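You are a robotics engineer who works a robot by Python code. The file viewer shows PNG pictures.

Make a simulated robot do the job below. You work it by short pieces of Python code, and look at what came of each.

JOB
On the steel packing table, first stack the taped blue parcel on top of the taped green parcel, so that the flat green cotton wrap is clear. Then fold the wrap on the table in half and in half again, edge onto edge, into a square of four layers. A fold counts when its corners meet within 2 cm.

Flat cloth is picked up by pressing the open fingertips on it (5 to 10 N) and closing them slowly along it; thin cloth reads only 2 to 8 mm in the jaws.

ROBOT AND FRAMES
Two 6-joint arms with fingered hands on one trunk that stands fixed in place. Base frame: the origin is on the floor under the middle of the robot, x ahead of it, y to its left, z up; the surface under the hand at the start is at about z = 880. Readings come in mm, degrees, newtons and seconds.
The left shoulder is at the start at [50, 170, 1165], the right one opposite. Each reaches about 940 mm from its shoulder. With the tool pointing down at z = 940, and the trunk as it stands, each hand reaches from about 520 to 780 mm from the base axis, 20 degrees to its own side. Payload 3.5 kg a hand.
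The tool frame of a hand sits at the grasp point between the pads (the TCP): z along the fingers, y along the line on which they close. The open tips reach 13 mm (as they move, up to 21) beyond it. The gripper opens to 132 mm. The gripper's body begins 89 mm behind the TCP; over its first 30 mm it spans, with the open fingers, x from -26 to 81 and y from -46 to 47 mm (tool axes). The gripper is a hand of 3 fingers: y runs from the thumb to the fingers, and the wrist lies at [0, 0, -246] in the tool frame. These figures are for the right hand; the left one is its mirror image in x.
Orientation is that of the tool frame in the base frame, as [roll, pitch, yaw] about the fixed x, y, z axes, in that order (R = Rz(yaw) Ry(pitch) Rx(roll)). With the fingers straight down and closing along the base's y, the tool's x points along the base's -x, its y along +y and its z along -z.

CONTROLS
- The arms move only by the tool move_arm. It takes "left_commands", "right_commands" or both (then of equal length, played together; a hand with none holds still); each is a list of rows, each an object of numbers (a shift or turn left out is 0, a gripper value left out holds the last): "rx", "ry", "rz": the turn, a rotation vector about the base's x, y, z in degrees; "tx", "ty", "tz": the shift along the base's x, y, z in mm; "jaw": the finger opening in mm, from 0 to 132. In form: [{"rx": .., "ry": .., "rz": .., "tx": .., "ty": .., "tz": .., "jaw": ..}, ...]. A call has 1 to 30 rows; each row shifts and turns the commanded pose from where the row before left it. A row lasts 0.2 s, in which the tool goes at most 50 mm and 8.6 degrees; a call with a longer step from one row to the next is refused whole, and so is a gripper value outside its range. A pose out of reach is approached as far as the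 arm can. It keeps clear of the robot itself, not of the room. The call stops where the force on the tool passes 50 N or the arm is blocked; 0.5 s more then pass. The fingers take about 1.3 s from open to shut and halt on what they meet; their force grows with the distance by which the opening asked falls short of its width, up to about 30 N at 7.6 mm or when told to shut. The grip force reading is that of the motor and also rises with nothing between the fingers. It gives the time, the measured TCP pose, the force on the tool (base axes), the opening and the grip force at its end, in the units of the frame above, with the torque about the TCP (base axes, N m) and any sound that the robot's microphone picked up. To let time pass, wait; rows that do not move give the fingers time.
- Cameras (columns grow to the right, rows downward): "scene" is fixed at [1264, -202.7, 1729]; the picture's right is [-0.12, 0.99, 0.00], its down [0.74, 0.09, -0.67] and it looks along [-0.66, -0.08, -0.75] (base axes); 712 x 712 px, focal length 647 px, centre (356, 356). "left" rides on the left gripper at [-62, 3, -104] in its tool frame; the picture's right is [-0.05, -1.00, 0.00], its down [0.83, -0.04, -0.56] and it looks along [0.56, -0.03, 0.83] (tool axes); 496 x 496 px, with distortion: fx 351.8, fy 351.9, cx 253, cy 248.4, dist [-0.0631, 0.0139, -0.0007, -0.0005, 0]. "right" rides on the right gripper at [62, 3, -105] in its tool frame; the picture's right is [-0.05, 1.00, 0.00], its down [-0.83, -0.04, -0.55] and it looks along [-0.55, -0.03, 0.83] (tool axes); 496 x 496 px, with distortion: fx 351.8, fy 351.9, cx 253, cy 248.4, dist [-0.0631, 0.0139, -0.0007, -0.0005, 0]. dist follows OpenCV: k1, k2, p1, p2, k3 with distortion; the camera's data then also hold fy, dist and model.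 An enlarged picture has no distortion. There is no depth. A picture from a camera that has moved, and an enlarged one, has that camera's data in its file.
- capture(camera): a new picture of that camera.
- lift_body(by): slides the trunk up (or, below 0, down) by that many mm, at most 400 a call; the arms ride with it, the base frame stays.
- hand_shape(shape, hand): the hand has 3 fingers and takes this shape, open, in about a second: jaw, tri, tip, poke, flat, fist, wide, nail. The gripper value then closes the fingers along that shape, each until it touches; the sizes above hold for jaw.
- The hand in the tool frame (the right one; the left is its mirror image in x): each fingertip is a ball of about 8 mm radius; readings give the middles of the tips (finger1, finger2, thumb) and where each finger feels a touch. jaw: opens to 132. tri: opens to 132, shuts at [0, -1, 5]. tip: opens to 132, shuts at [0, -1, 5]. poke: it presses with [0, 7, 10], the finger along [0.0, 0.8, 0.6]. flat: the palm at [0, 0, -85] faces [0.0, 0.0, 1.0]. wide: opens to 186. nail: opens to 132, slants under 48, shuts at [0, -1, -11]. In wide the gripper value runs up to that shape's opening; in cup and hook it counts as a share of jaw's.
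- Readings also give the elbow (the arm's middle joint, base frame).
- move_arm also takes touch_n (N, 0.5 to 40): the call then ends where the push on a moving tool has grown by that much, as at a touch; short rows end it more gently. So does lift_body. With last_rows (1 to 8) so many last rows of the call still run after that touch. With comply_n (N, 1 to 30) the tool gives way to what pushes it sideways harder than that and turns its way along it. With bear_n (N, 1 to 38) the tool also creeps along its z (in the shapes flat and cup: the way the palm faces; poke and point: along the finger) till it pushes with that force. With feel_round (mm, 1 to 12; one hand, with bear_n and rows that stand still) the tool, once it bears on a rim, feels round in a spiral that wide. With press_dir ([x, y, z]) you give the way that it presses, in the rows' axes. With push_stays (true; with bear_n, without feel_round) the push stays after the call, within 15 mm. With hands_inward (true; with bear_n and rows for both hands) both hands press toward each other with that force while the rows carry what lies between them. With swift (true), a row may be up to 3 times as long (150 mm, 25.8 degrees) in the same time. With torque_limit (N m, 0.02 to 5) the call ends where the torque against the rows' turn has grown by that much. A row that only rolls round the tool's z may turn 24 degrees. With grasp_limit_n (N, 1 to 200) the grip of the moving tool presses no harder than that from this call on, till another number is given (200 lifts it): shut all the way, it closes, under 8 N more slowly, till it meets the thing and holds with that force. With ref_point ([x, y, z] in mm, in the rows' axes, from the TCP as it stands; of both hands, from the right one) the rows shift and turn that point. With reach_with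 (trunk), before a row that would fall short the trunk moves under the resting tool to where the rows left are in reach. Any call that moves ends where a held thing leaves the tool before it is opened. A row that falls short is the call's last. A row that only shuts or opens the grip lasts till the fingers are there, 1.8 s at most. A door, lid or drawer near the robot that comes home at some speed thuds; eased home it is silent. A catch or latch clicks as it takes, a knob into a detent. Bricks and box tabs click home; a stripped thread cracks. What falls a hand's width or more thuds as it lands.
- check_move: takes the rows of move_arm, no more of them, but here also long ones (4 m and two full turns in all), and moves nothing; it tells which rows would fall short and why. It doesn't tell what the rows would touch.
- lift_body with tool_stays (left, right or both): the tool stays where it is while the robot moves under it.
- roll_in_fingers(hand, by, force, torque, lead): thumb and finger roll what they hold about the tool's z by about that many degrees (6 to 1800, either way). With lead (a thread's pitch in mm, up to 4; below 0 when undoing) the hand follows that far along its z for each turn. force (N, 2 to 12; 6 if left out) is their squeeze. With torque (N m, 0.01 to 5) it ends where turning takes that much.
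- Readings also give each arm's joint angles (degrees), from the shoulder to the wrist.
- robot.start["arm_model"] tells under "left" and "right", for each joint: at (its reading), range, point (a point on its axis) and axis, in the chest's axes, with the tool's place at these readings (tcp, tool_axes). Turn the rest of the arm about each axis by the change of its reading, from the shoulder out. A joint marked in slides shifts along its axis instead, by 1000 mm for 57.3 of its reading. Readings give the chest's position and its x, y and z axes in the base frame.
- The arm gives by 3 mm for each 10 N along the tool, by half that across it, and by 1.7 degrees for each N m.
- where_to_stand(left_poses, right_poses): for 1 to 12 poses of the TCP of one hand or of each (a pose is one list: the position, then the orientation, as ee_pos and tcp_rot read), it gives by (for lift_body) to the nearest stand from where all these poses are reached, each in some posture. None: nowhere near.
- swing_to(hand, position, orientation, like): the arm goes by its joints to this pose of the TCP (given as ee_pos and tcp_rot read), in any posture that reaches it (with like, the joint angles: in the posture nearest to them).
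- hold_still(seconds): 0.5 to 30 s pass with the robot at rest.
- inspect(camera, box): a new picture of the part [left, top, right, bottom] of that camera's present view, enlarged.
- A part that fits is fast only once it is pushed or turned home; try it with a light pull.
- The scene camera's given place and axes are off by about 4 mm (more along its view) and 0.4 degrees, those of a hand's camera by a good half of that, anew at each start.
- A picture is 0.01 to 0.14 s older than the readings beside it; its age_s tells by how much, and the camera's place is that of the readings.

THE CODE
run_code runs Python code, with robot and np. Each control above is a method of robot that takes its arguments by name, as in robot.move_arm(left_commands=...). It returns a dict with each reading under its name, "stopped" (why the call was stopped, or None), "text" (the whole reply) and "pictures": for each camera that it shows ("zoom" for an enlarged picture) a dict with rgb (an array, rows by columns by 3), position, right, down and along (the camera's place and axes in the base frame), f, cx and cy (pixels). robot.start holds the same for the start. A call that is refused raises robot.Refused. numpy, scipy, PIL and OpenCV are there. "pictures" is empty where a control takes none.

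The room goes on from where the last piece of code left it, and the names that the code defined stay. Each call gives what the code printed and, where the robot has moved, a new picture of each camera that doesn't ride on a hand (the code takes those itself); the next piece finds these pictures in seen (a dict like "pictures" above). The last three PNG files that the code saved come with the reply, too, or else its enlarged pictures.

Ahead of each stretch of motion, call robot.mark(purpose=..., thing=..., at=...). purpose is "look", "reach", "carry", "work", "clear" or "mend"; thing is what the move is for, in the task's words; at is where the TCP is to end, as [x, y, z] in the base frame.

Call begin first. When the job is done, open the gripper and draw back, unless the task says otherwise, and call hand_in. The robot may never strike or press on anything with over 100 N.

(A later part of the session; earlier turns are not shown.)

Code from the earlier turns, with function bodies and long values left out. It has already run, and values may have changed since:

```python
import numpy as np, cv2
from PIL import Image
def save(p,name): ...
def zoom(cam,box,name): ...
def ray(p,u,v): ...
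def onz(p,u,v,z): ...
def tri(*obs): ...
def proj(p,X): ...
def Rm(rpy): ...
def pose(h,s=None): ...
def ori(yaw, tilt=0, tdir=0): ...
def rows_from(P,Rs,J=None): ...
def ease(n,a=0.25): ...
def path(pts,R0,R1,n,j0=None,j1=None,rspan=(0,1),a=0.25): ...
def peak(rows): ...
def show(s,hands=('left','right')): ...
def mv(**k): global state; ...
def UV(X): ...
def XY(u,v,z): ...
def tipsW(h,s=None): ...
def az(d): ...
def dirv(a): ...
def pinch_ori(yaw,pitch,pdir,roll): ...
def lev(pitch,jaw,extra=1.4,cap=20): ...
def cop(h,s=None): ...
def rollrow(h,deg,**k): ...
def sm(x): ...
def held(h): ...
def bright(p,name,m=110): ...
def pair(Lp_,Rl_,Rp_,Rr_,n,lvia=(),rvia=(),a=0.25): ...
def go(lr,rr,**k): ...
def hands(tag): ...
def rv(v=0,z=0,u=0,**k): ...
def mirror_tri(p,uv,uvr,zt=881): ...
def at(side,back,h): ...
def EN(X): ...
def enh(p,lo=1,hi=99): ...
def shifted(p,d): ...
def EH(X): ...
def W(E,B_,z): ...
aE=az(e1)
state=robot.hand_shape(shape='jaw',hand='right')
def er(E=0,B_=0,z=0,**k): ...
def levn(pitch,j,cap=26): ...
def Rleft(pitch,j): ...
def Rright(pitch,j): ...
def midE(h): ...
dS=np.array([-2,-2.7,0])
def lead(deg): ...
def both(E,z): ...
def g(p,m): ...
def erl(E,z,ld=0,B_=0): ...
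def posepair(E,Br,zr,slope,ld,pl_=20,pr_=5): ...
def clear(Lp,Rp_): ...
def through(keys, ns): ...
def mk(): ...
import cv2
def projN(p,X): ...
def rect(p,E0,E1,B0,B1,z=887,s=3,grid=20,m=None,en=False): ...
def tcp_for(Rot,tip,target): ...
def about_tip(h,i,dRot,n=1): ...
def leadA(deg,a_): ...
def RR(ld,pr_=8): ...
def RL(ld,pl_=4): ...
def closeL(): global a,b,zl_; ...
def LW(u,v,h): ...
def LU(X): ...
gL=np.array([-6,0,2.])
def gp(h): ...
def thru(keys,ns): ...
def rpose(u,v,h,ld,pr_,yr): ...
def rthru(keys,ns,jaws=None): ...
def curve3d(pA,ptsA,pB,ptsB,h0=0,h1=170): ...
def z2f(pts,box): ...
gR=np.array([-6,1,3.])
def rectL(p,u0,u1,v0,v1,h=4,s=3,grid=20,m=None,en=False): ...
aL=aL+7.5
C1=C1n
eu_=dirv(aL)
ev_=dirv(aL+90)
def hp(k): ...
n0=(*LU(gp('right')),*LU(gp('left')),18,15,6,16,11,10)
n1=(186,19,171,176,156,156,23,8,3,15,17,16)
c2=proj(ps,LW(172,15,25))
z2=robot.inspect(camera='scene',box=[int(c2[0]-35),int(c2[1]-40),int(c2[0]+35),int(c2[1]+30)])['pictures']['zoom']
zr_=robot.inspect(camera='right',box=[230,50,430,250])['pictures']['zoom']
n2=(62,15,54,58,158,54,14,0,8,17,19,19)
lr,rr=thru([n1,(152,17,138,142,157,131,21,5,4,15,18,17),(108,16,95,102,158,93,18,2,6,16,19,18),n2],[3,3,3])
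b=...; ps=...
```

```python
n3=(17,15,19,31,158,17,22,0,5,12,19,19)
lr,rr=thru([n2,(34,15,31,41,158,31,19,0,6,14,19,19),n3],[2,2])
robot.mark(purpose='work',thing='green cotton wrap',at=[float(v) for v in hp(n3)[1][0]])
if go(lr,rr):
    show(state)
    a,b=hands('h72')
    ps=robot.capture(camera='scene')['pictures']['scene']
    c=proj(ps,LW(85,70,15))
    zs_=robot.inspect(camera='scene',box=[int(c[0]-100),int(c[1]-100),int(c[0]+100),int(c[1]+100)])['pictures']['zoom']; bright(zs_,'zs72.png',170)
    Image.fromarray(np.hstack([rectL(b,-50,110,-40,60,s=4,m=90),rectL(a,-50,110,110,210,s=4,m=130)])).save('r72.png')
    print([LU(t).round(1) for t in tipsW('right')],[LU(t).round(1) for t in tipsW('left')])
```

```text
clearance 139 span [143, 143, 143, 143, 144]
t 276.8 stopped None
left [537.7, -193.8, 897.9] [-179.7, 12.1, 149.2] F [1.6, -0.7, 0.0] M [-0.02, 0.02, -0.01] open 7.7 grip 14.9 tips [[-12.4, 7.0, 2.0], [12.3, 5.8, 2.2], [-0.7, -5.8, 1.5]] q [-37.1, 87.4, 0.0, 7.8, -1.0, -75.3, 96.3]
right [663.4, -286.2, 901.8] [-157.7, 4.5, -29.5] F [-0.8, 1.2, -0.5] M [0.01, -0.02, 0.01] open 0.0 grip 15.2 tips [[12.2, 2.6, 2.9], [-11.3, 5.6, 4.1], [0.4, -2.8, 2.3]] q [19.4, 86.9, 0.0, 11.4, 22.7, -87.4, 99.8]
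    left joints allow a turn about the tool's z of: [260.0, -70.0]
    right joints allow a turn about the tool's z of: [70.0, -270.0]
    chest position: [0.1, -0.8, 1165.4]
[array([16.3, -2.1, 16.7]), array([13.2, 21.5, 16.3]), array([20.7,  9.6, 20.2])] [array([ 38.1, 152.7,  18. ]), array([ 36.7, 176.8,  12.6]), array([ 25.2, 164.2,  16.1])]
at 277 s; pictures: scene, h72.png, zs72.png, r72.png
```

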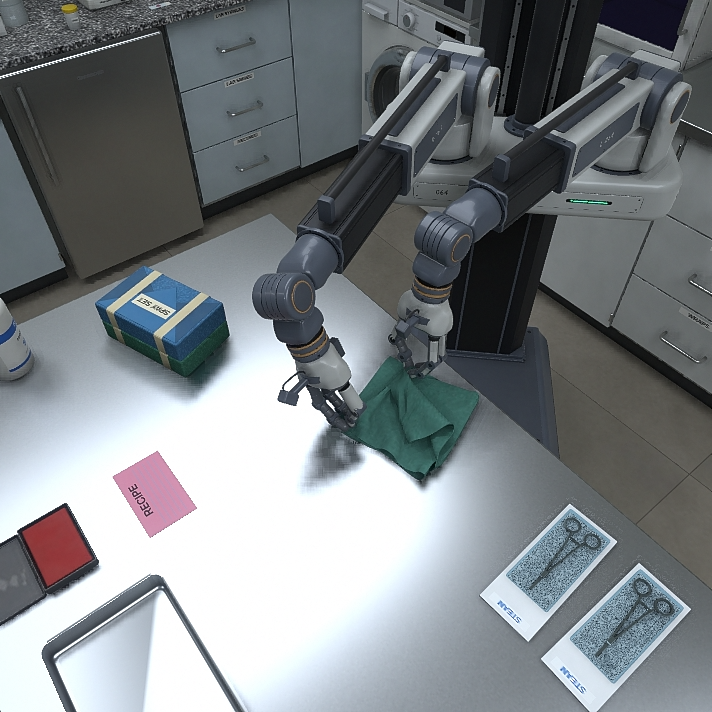

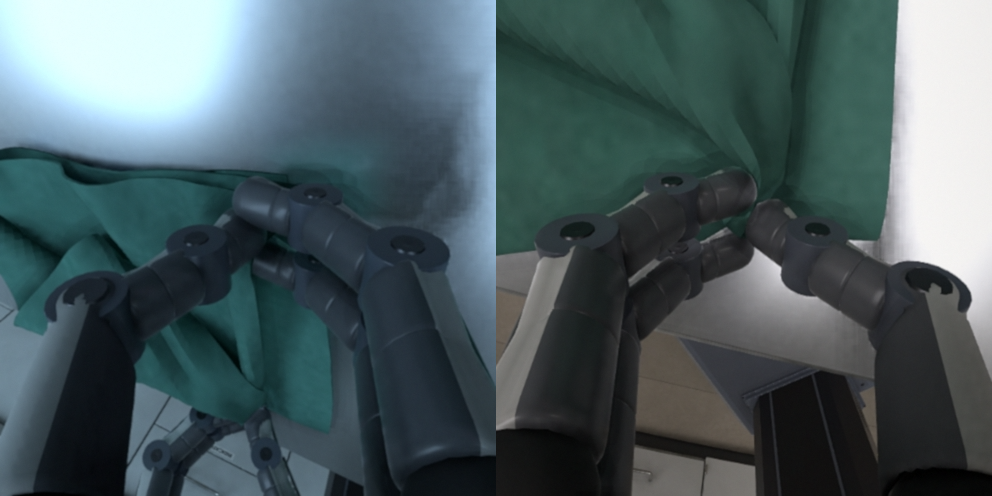

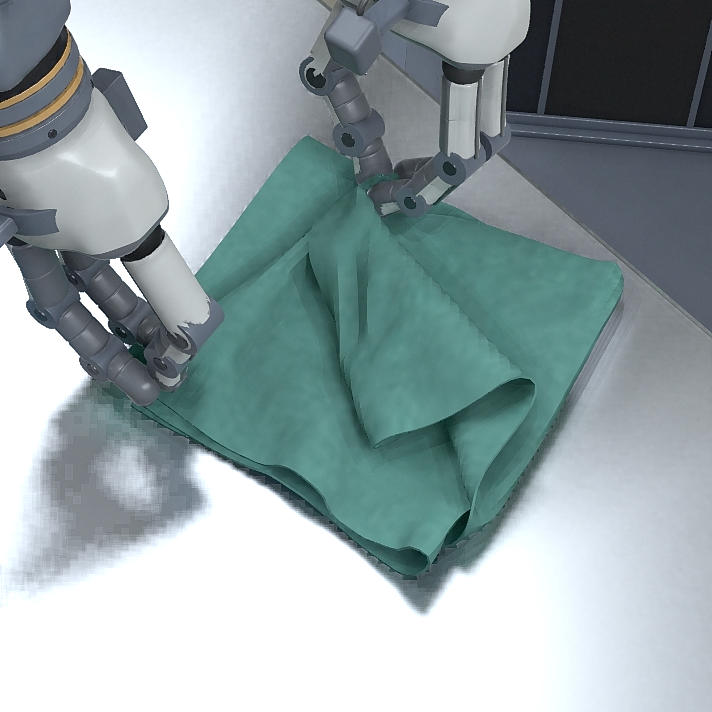

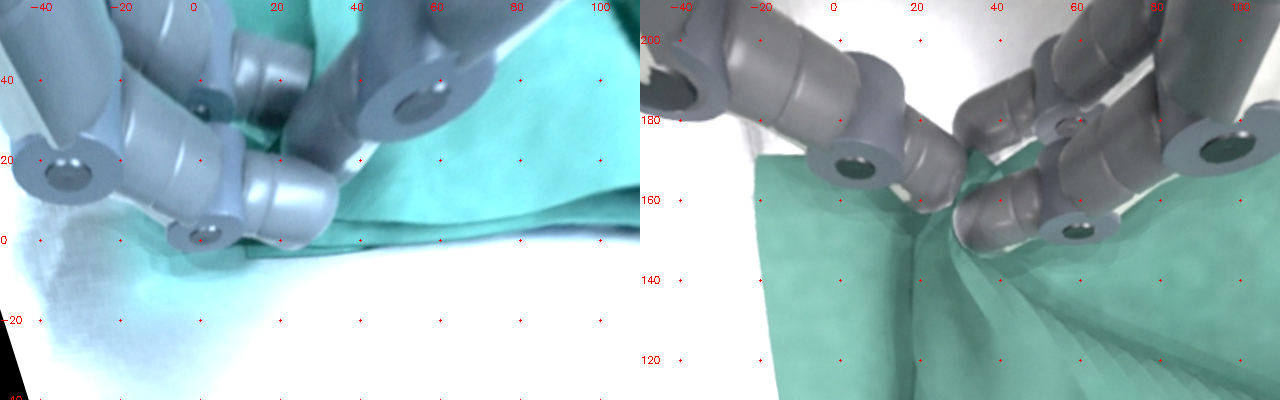

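```python
zl_=robot.inspect(camera='left',box=[200,60,420,280])['pictures']['zoom']; bright(zl_,'zl72.png',110)
zr_=robot.inspect(camera='right',box=[170,250,390,470])['pictures']['zoom']; bright(zr_,'zr72.png',80)
c2=proj(ps,LW(20,110,10))
z2=robot.inspect(camera='scene',box=[int(c2[0]-40),int(c2[1]-40),int(c2[0]+40),int(c2[1]+40)])['pictures']['zoom']; bright(z2,'zs72b.png',130)
```

```text
at 277 s; pictures: zl72.png, zr72.png, zs72b.png
```

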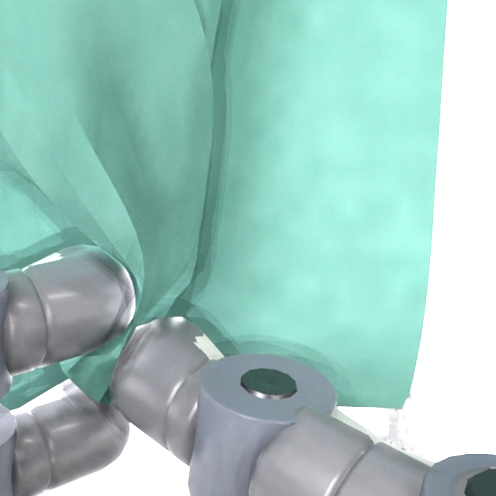

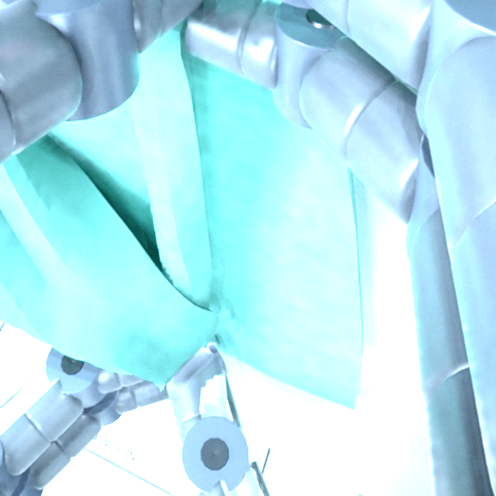

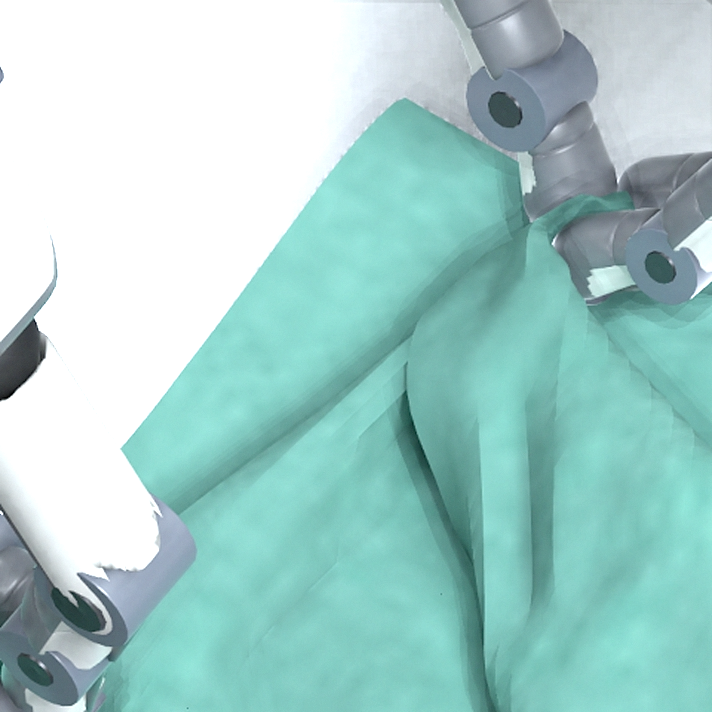

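```python
def lrow(u=0,v=0,h=0,**k):
    d=eu_*u+ev_*v; return dict(tx=float(d[0]),ty=float(d[1]),tz=float(h),**k)
rr=[lrow(-1,-1,-2),lrow(-1,0,0,jaw=6),lrow(-2,0,1.5,jaw=14),lrow(-3,0,3,jaw=22),lrow(-3,0,6,jaw=26),lrow(0,0,12),lrow(4,2,14)]
robot.mark(purpose='clear',thing='green cotton wrap',at=[float(v) for v in pose('right')[0]+[0,0,35]])
mv(right_commands=rr); show(state,('right',))
a,b=hands('h73')
ps=robot.capture(camera='scene')['pictures']['scene']
c=proj(ps,LW(85,70,15))
zs_=robot.inspect(camera='scene',box=[int(c[0]-100),int(c[1]-100),int(c[0]+100),int(c[1]+100)])['pictures']['zoom']; bright(zs_,'zs73.png',170)
zr_=robot.inspect(camera='right',box=[150,80,390,320])['pictures']['zoom']; bright(zr_,'zr73.png',85)
```

```text
t 278.8 stopped None
right [659.2, -289.9, 936.9] [-157.8, 4.6, -29.5] F [0.0, -0.5, 0.8] M [-0.02, -0.03, -0.01] open 27.1 grip 0.1 tips [[12.0, 20.9, 5.0], [-12.0, 21.0, 4.6], [-0.7, -21.9, 4.4]] q [19.9, 90.1, 0.0, 11.2, 22.6, -90.5, 100.6]
    right joints allow a turn about the tool's z of: [70.0, -270.0]
    chest position: [0.1, -0.8, 1165.3]
at 279 s; pictures: scene, h73.png, zs73.png, zr73.png
```

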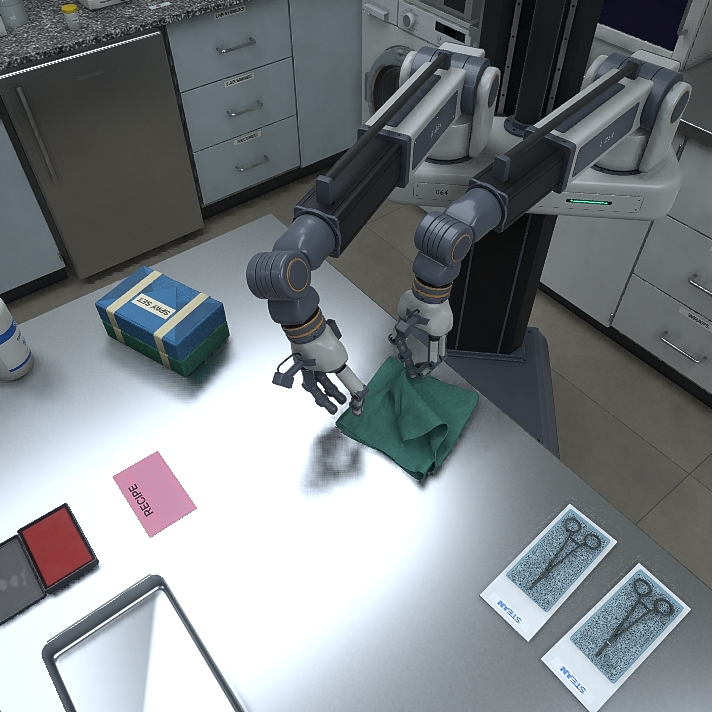

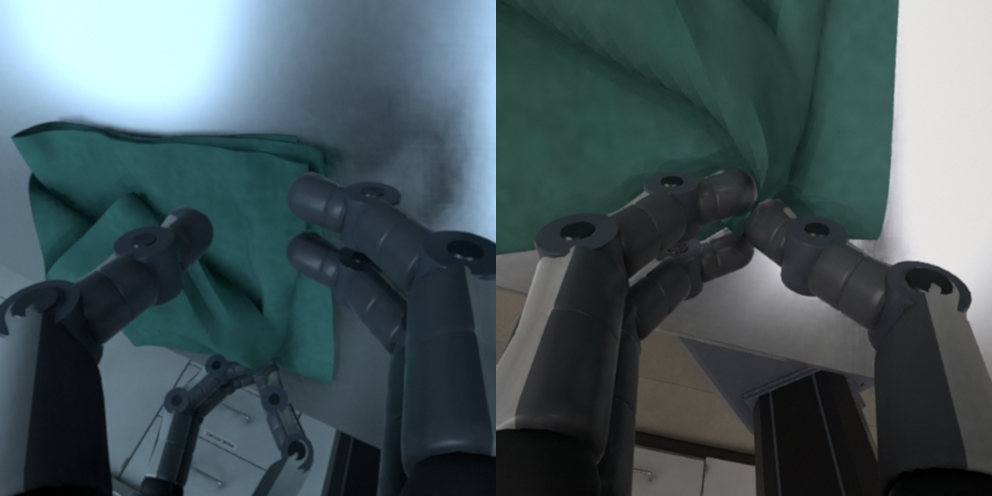

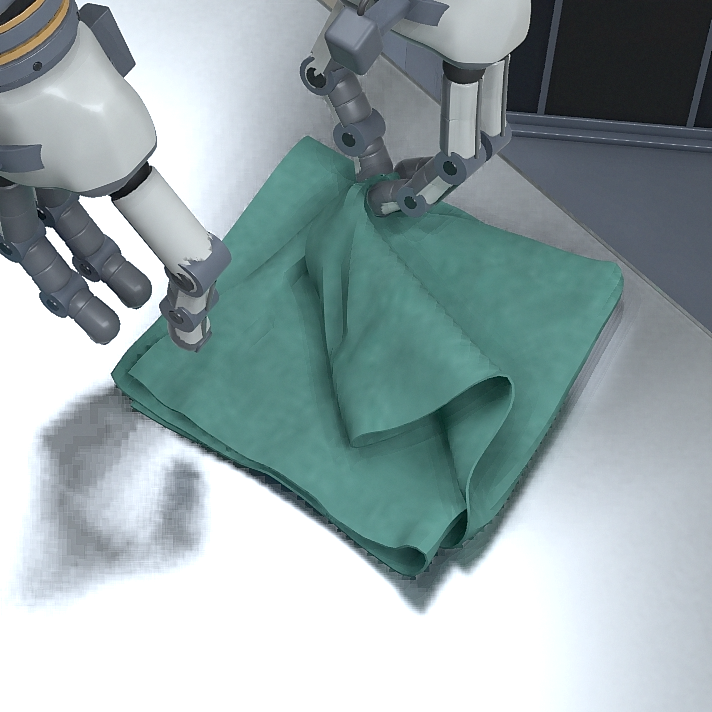

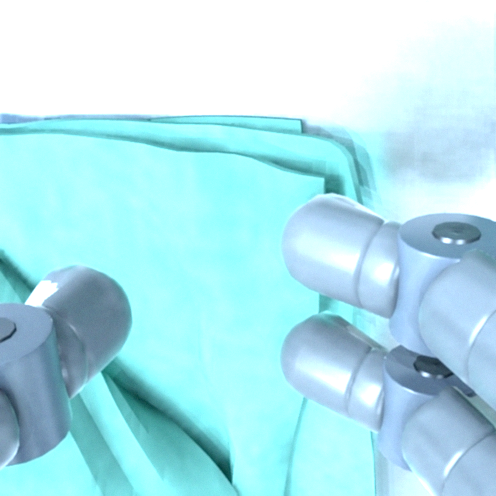

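```python
S=shifted(zs_,dS)
for nm,s_,r_ in [('F',(129,373),(324,179)),('R',(111,373),(352,155)),('N',(131,406),(302,119))]:
    X,res=tri((S,*s_),(zr_,*r_)); print(nm,LU(X).round(1),res)
print('ridge end',[LU(onz(S,355,443,880.5+h)).round() for h in (10,20,30)],'roof',[LU(onz(S,510,378,880.5+h)).round() for h in (30,45,60)])
c2=proj(ps,LW(130,60,20))
z2=robot.inspect(camera='scene',box=[int(c2[0]-35),int(c2[1]-35),int(c2[0]+35),int(c2[1]+35)])['pictures']['zoom']; bright(z2,'zs73b.png',120)
zr2=robot.inspect(camera='right',box=[0,120,220,340])['pictures']['zoom']; bright(zr2,'zr73b.png',75)
zl2=robot.inspect(camera='left',box=[0,0,330,220])['pictures']['zoom']; bright(zl2,'zl73b.png',110)
```

```text
F [ 4.5  4.4 10.7] [0.6, 0.6]
R [-1.2 -1.6 11.9] [0.3, 0.3]
N [12.1 -4.   1.2] [0.5, 0.5]
ridge end [array([106.,  35.,  10.]), array([109.,  29.,  20.]), array([112.,  24.,  30.])] roof [array([146.,  93.,  30.]), array([151.,  83.,  45.]), array([155.,  73.,  60.])]
at 279 s; pictures: zs73b.png, zr73b.png, zl73b.png
```

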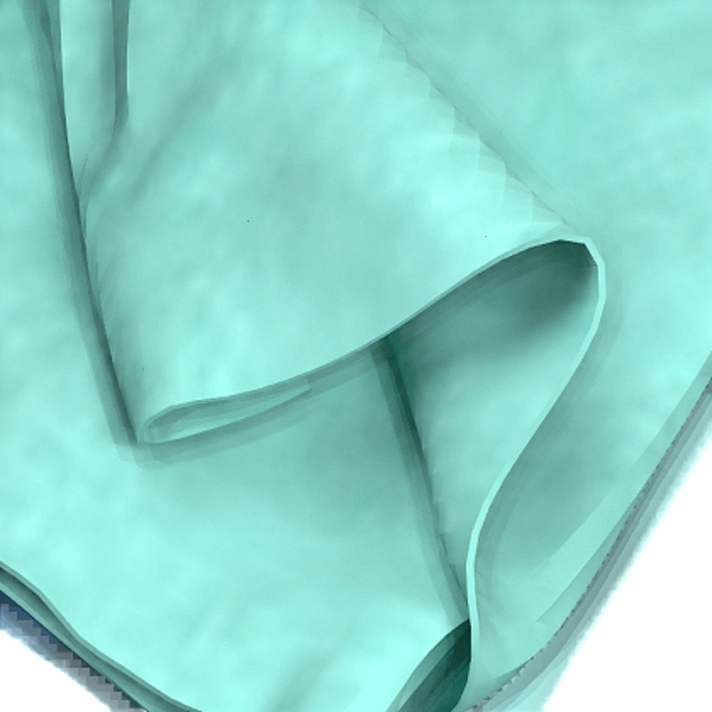

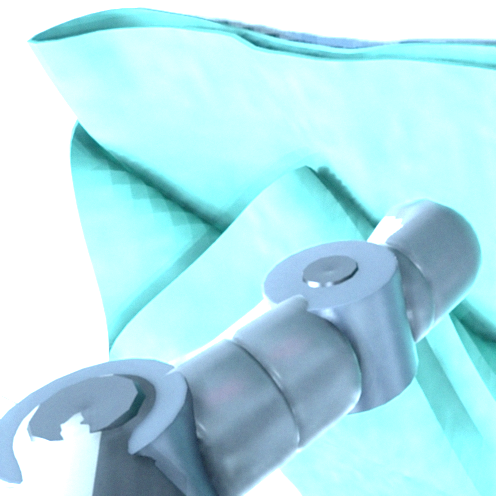

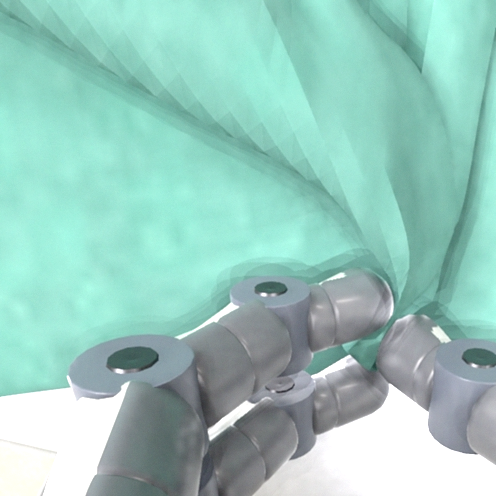

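```python
gR=np.array([0,1,3.])
def rpose2(u,v,h,ld,pr_,ang):
    a_=aL+ang; Rr=leadA(ld,a_)*ori(a_-90,pr_,a_+90); return LW(u,v,h)-Rr.apply(gR),Rr
Pg,Rg=rpose2(88,58,72,4,10,30)
p0,R0=pose('right')
rr=path([p0,Pg],R0,Rg,6,27,27)
print(clear(pose('left'),(Pg,Rg)))
c=robot.check_move(right_commands=rr); print(c['text'][:60])
if 'every row is in reach' in c['text']:
    robot.mark(purpose='mend',thing='green cotton wrap',at=[float(v) for v in rpose2(85,62,18,4,10,30)[0]])
    b_prev=b
    mv(right_commands=rr); show(state,('right',))
    a,b=hands('h74')
    zr_=robot.inspect(camera='right',box=[130,60,390,320])['pictures']['zoom']; bright(zr_,'zr74.png',85)
    zl_=robot.inspect(camera='left',box=[60,0,330,220])['pictures']['zoom']; bright(zl_,'zl74.png',110)
```

```text
61
right hand would fall short: row 5, 6 (row 5: the arm would
at 279 s; pictures: scene
```

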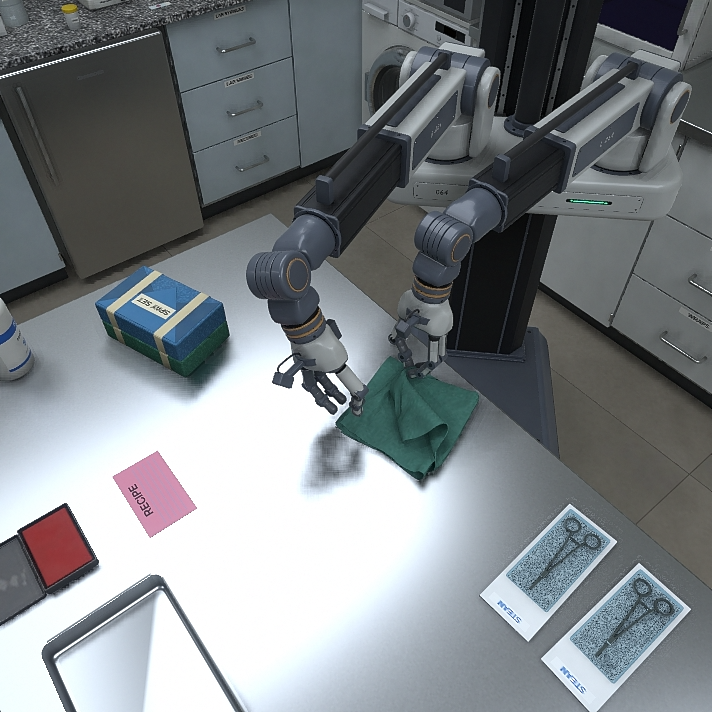

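```python
pl,pr=hands('a')
ps=robot.capture(camera='scene')['pictures']['scene']
c=proj(shifted(ps,dS),LW(85,80,10)); print(c)
z=robot.inspect(camera='scene',box=[int(c[0]-90),int(c[1]-90),int(c[0]+90),int(c[1]+90)])['pictures']['zoom']
Image.fromarray(np.hstack([ps['rgb'],cv2.resize(z['rgb'],(712,712))])).save('b.png')
Image.fromarray(np.hstack([cv2.resize(g(pr,150),None,fx=1.6,fy=1.6),cv2.resize(g(pl,150),None,fx=1.6,fy=1.6)])).save('a.png')
show(state) if False else None
print(pose('left')[0],pose('right')[0])
```

```text
[409.3 417.6]
[ 537.6 -193.7  897.7] [ 659.2 -289.9  936.9]
at 279 s; pictures: b.png, a.png
```

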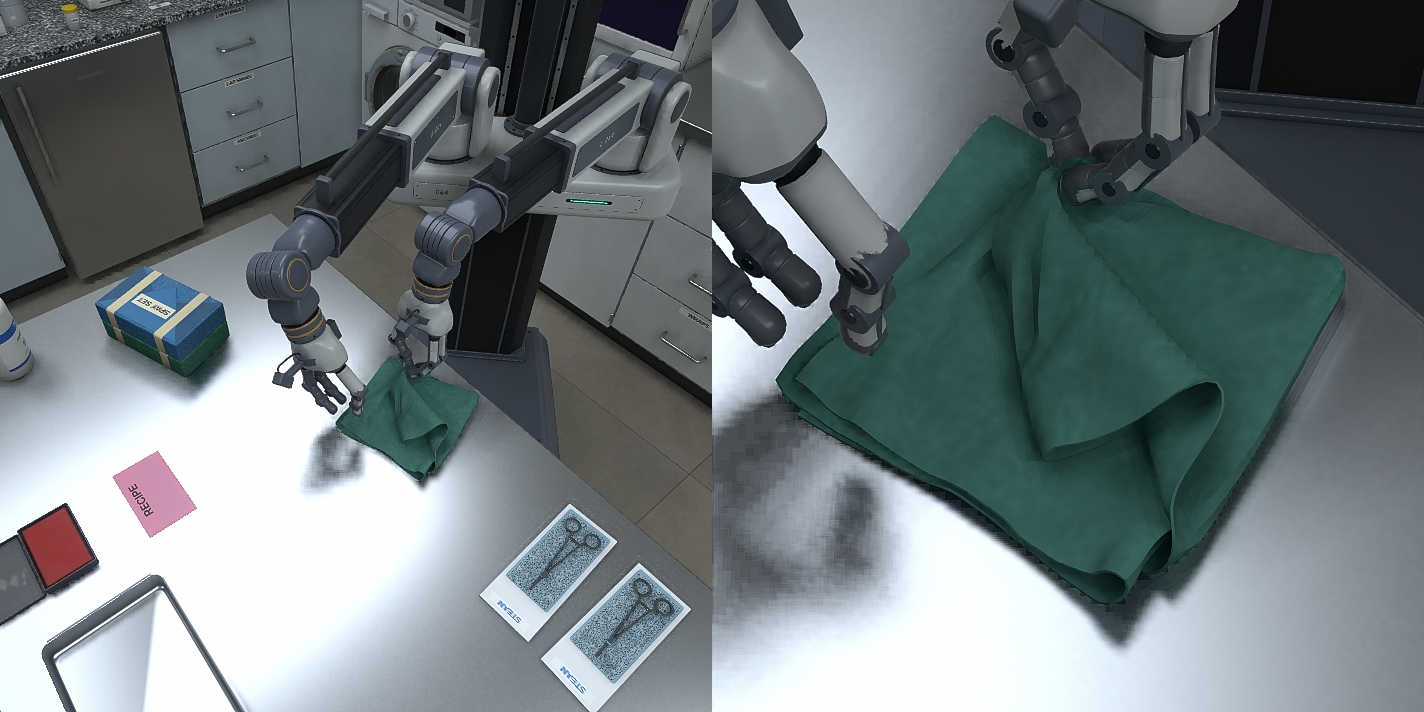

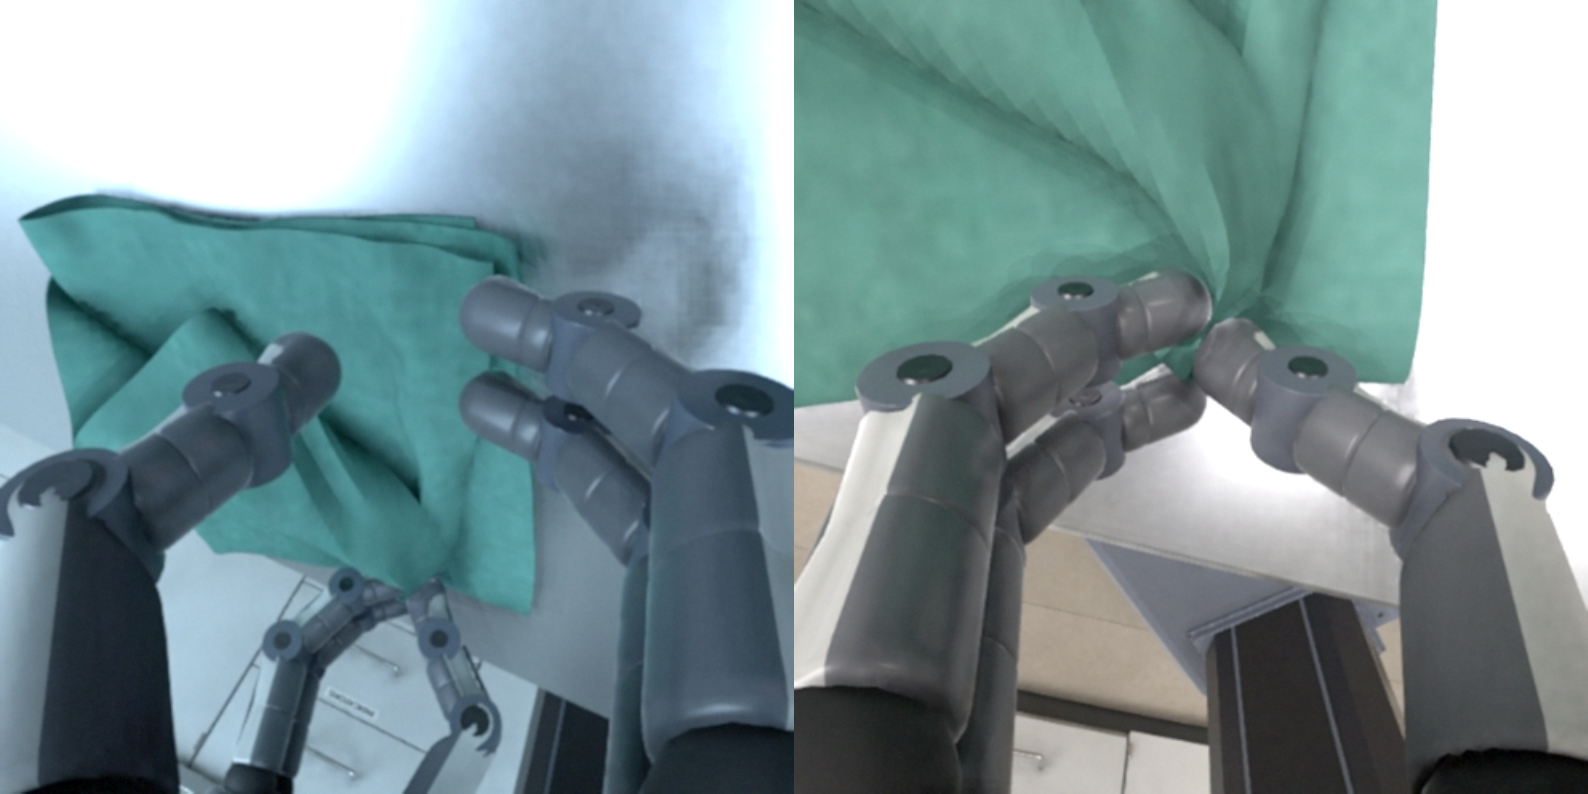

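```python
c=proj(shifted(ps,dS),LW(90,90,15))
z=robot.inspect(camera='scene',box=[int(c[0]-58),int(c[1]-58),int(c[0]+58),int(c[1]+58)])['pictures']['zoom']
zs=shifted(z,dS)
Image.fromarray(cv2.resize(g(z,120),None,fx=1.5,fy=1.5,interpolation=cv2.INTER_CUBIC)).save('a.png')
zr=robot.inspect(camera='right',box=[20,130,340,450])['pictures']['zoom']
Image.fromarray(cv2.resize(g(zr,150),(1000,1000),interpolation=cv2.INTER_CUBIC)).save('b.png')
Image.fromarray(np.hstack([rectL(zs,-30,200,-20,200,h=10,m=120),rectL(pl,-30,200,-20,200,h=10,m=150)])).save('c.png')
print(z['rgb'].shape,zr['rgb'].shape)
```

```text
(712, 712, 3) (496, 496, 3)
at 279 s; pictures: a.png, b.png, c.png
```

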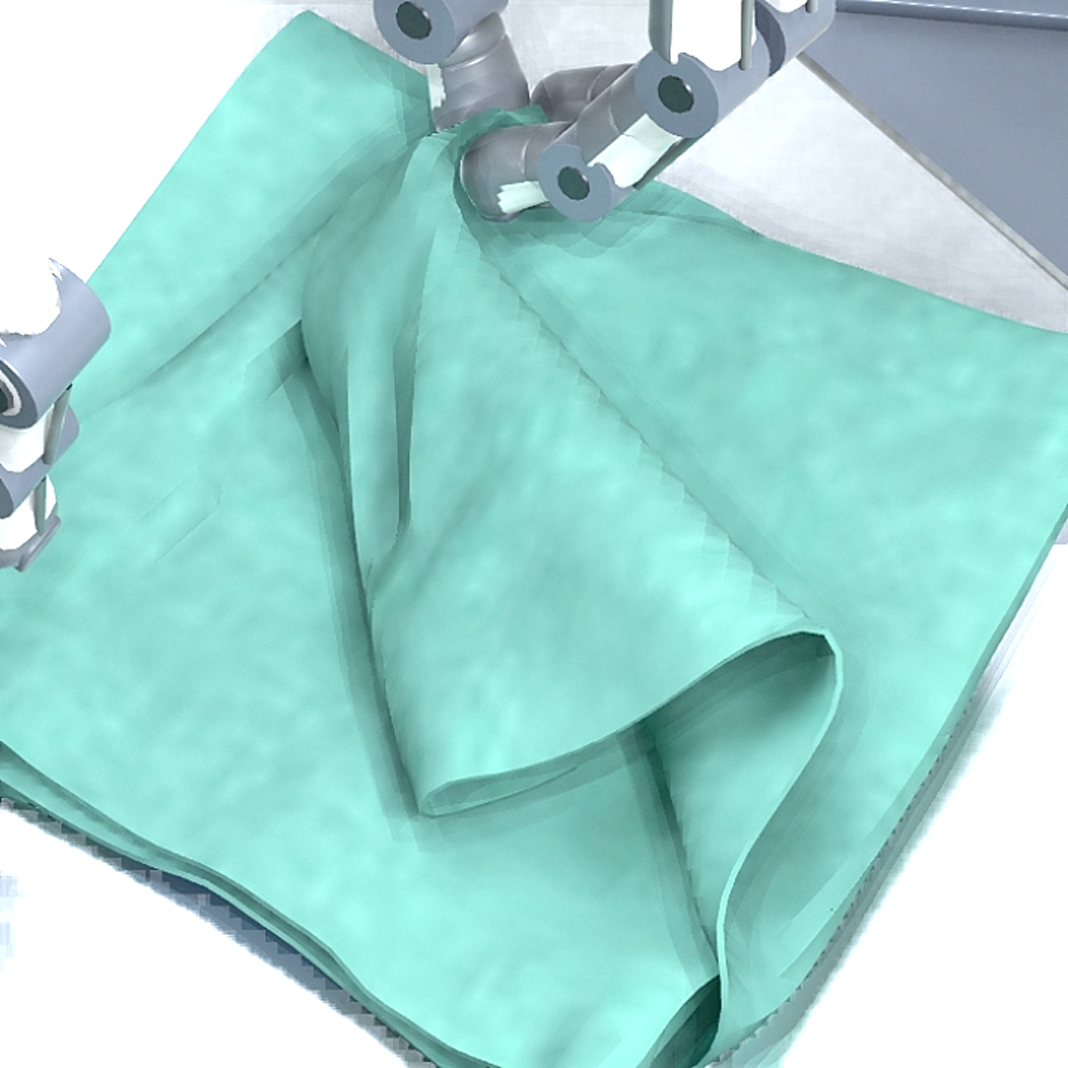

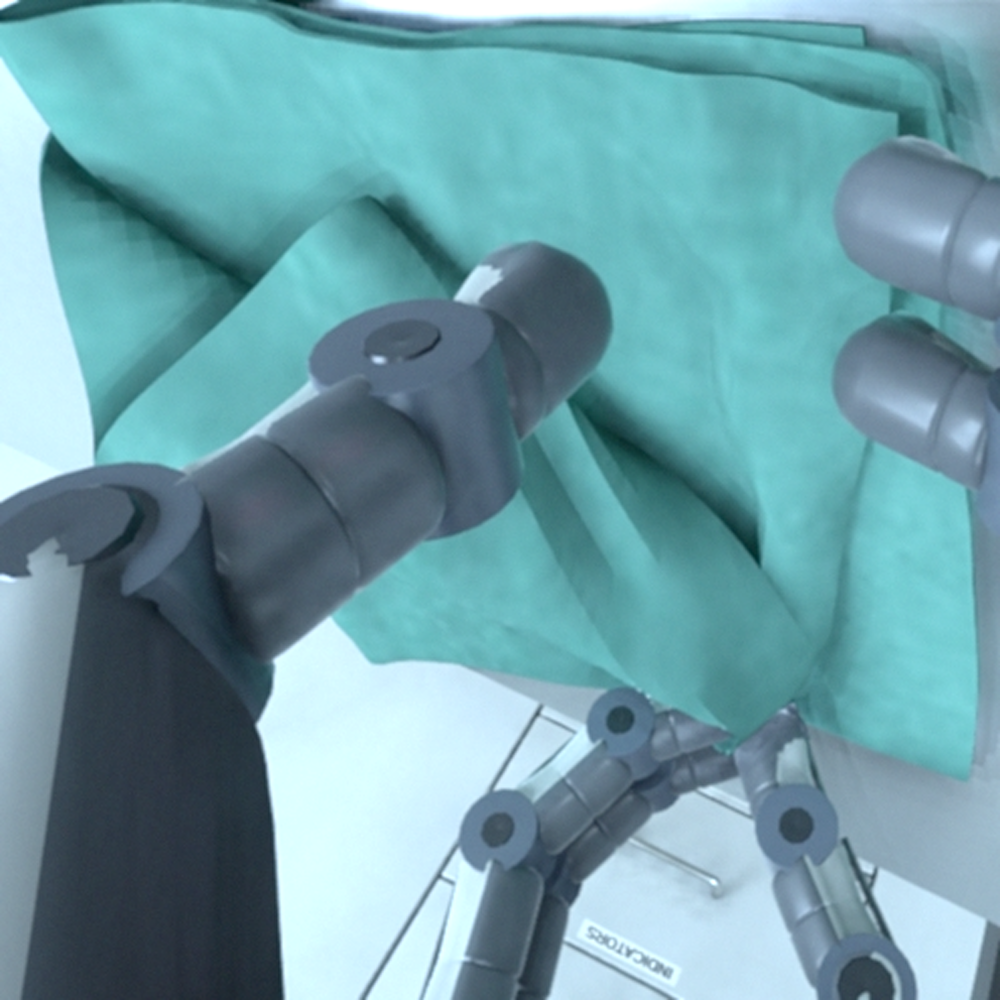

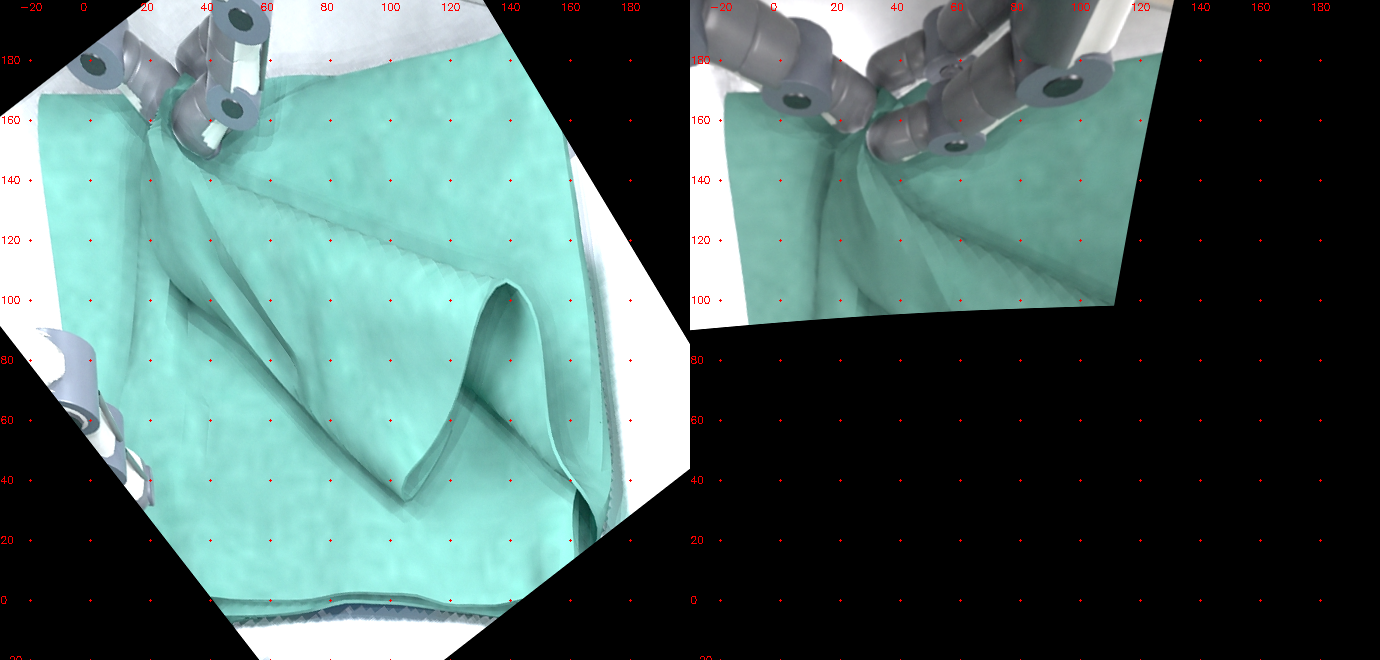

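```python
S=lambda x,y:(x/1.5,y/1.5)
Rz_=lambda x,y:(x*.496,y*.496)
print('cams',LU(zs['position']).round(),LU(pr['position']).round(),LU(pl['position']).round())
print('crest left'); curve3d(zs,[S(350,360),S(351,420),S(353,480),S(357,530)],zr,[Rz_(680,600),Rz_(660,560),Rz_(615,480),Rz_(570,400),Rz_(520,320)],0,60)
print('crest right'); curve3d(zs,[S(395,360),S(396,420),S(398,480),S(398,530)],zr,[Rz_(630,610),Rz_(612,572),Rz_(570,500),Rz_(535,435),Rz_(500,370)],0,60)
print('valley'); curve3d(zs,[S(420,290),S(413,400),S(410,500)],zr,[Rz_(640,700),Rz_(600,655),Rz_(560,560),Rz_(520,470),Rz_(490,400)],0,60)
print('ridge sil'); curve3d(zs,[S(303,330),S(335,430),S(352,520),S(372,630),S(395,730),S(420,805)],zr,[Rz_(800,630),Rz_(758,560),Rz_(690,485),Rz_(630,445),Rz_(580,395),Rz_(450,280),Rz_(378,200)],0,60)
Image.fromarray(np.hstack([cv2.resize(enh(z)[150:600,150:450],None,fx=2.2,fy=2.2,interpolation=cv2.INTER_CUBIC)])).save('a.png')
zl=robot.inspect(camera='left',box=[100,0,340,240])['pictures']['zoom']
Image.fromarray(cv2.resize(enh(zl),(900,900),interpolation=cv2.INTER_CUBIC)).save('b.png')
print(tipsW('left'),[LU(t).round(1) for t in tipsW('left')],[LU(t).round(1) for t in tipsW('right')])
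```

```text
cams [ 397. -460.  848.] [-28. -61. 146.] [ 35. 127. 133.]
crest left
(233.33333333333334, 240.0) 0.9 [46.0, 95.0, 25.0]
(234.0, 280.0) 0.5 [52.0, 86.0, 22.0]
(235.33333333333334, 320.0) 0.2 [59.0, 77.0, 19.0]
(238.0, 353.3333333333333) 0.2 [65.0, 71.0, 16.0]
crest right
(263.3333333333333, 240.0) 0.4 [54.0, 96.0, 30.0]
(264.0, 280.0) 0.5 [60.0, 88.0, 27.0]
(265.3333333333333, 320.0) 0.4 [67.0, 79.0, 24.0]
(265.3333333333333, 353.3333333333333) 0.5 [72.0, 72.0, 21.0]
valley
(280.0, 193.33333333333334) 0.1 [53.0, 104.0, 41.0]
(275.3333333333333, 266.6666666666667) 0.8 [63.0, 88.0, 34.0]
(273.3333333333333, 333.3333333333333) 0.7 [72.0, 75.0, 27.0]
ridge sil
(202.0, 220.0) 0.9 [30.0, 103.0, 13.0]
(223.33333333333334, 286.6666666666667) 0.1 [46.0, 90.0, 10.0]
(234.66666666666666, 346.6666666666667) 0.4 [61.0, 74.0, 13.0]
(248.0, 420.0) 0.4 [78.0, 56.0, 14.0]
(263.3333333333333, 486.6666666666667) 1.2 [93.0, 42.0, 13.0]
(280.0, 536.6666666666666) 2.4 [104.0, 35.0, 9.0]
[[ 552.  -194.1  898.3]
 [ 530.6 -182.8  892.9]
 [ 535.5 -199.2  896.4]] [array([ 38.1, 152.9,  17.8]), array([ 36.7, 177. ,  12.4]), array([ 25.2, 164.3,  15.9])] [array([-5.3,  0. , 43. ]), array([-6.2, 23.9, 45.2]), array([33.8, 12.5, 60.6])]
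at 279 s; pictures: a.png, b.png
```

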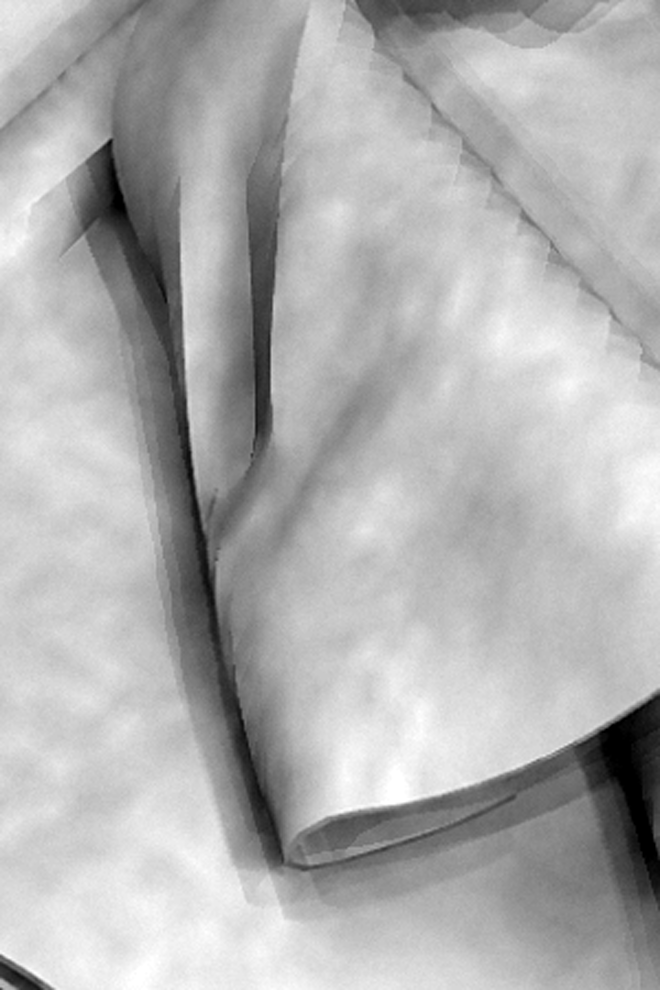

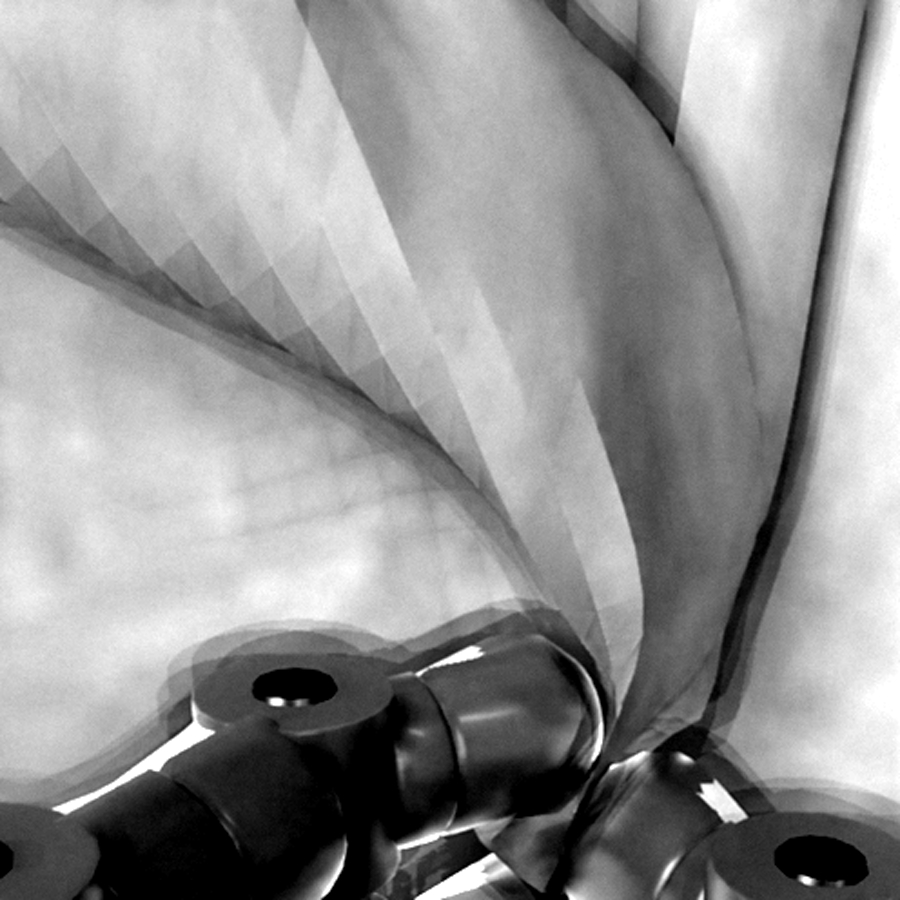

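```python
print(state['text'])
print(gL,gR,aL,C1)
def lpose2(u,v,h,ld,pl_,ang):
    a_=aL+ang; Rl=leadA(ld,a_)*ori(a_+90,pl_,a_-90); return LW(u,v,h)-Rl.apply(gL),Rl
def reach(h,P): return round(float(np.linalg.norm(P[0]+P[1].apply([0,0,-246])-[50,170 if h=='left' else -170,1165])))
for ldl in (0,-15,-25,-35):
  for pll in (12,20):
    Lp=lpose2(31,158,17,ldl,pll,0)
    print(ldl,pll,reach('left',Lp),[ (ld,pr_,clear(Lp,rpose2(76,68,16,ld,pr_,40)),reach('right',rpose2(76,68,16,ld,pr_,40))) for ld,pr_ in ((0,0),(0,10),(15,0),(15,10),(25,10))], 'target',[(ld,pr_,clear(Lp,rpose2(45,40,30,ld,pr_,0))) for ld,pr_ in ((0,0),(0,10),(-15,10))])
```

```text
t: 278.8
left_ee_pos: [537.6, -193.7, 897.7]
left_tcp_rot: [-179.7, 12.1, 149.2]
left_wrist_force: [0.2, 0.0, 0.5]
left_moment: [0.03, -0.01, -0.01]
left_opening: 7.7
left_finger_force: 14.9
left_shape: jaw
left_fingertips: [[-12.4, 7.0, 2.0], [12.3, 5.8, 2.2], [-0.7, -5.8, 1.5]]
left_joint angles: [-37.1, 87.4, 0.0, 7.8, -1.0, -75.3, 96.3]
left_elbow: [413.7, -106.0, 1144.0]
right_ee_pos: [659.2, -289.9, 936.9]
right_tcp_rot: [-157.8, 4.6, -29.5]
right_wrist_force: [0.0, -0.5, 0.8]
right_moment: [-0.02, -0.03, -0.01]
right_opening: 27.1
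right_finger_force: 0.1
right_shape: jaw
right_fingertips: [[12.0, 20.9, 5.0], [-12.0, 21.0, 4.6], [-0.7, -21.9, 4.4]]
right_joint angles: [19.9, 90.1, 0.0, 11.2, 22.6, -90.5, 100.6]
right_elbow: [535.6, -341.6, 1167.5]
right joints allow a turn about the tool's z of: [70.0, -270.0]
trunk travel left (down, up): [-650.0, 60.0]
chest position: [0.1, -0.8, 1165.3]
chest axes: [[1.0, 0.0, -0.0009], [0.0, 1.0, 0.0006], [0.0009, -0.0006, 1.0]]
[-6.  0.  2.] [0. 1. 3.] 58.74574238754984 [ 662.9 -306.   883. ]
0 12 559 [(0, 0, 31, 595), (0, 10, 24, 638), (15, 0, 74, 612), (15, 10, 64, 654), (25, 10, 90, 667)] target [(0, 0, 62), (0, 10, 73), (-15, 10, 35)]
0 20 527 [(0, 0, 49, 595), (0, 10, 43, 638), (15, 0, 88, 612), (15, 10, 79, 654), (25, 10, 101, 667)] target [(0, 0, 79), (0, 10, 88), (-15, 10, 53)]
-15 12 557 [(0, 0, 86, 595), (0, 10, 79, 638), (15, 0, 132, 612), (15, 10, 122, 654), (25, 10, 148, 667)] target [(0, 0, 119), (0, 10, 131), (-15, 10, 90)]
-15 20 524 [(0, 0, 101, 595), (0, 10, 95, 638), (15, 0, 144, 612), (15, 10, 134, 654), (25, 10, 158, 667)] target [(0, 0, 132), (0, 10, 143), (-15, 10, 105)]
-25 12 559 [(0, 0, 123, 595), (0, 10, 116, 638), (15, 0, 171, 612), (15, 10, 160, 654), (25, 10, 186, 667)] target [(0, 0, 157), (0, 10, 169), (-15, 10, 127)]
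-25 20 527 [(0, 0, 137, 595), (0, 10, 130, 638), (15, 0, 181, 612), (15, 10, 171, 654), (25, 10, 195, 667)] target [(0, 0, 169), (0, 10, 180), (-15, 10, 141)]
-35 12 566 [(0, 0, 160, 595), (0, 10, 152, 638), (15, 0, 208, 612), (15, 10, 197, 654), (25, 10, 223, 667)] target [(0, 0, 195), (0, 10, 207), (-15, 10, 164)]
-35 20 534 [(0, 0, 173, 595), (0, 10, 166, 638), (15, 0, 217, 612), (15, 10, 207, 654), (25, 10, 230, 667)] target [(0, 0, 206), (0, 10, 217), (-15, 10, 177)]
at 279 s; pictures: none, as the robot has not moved
```

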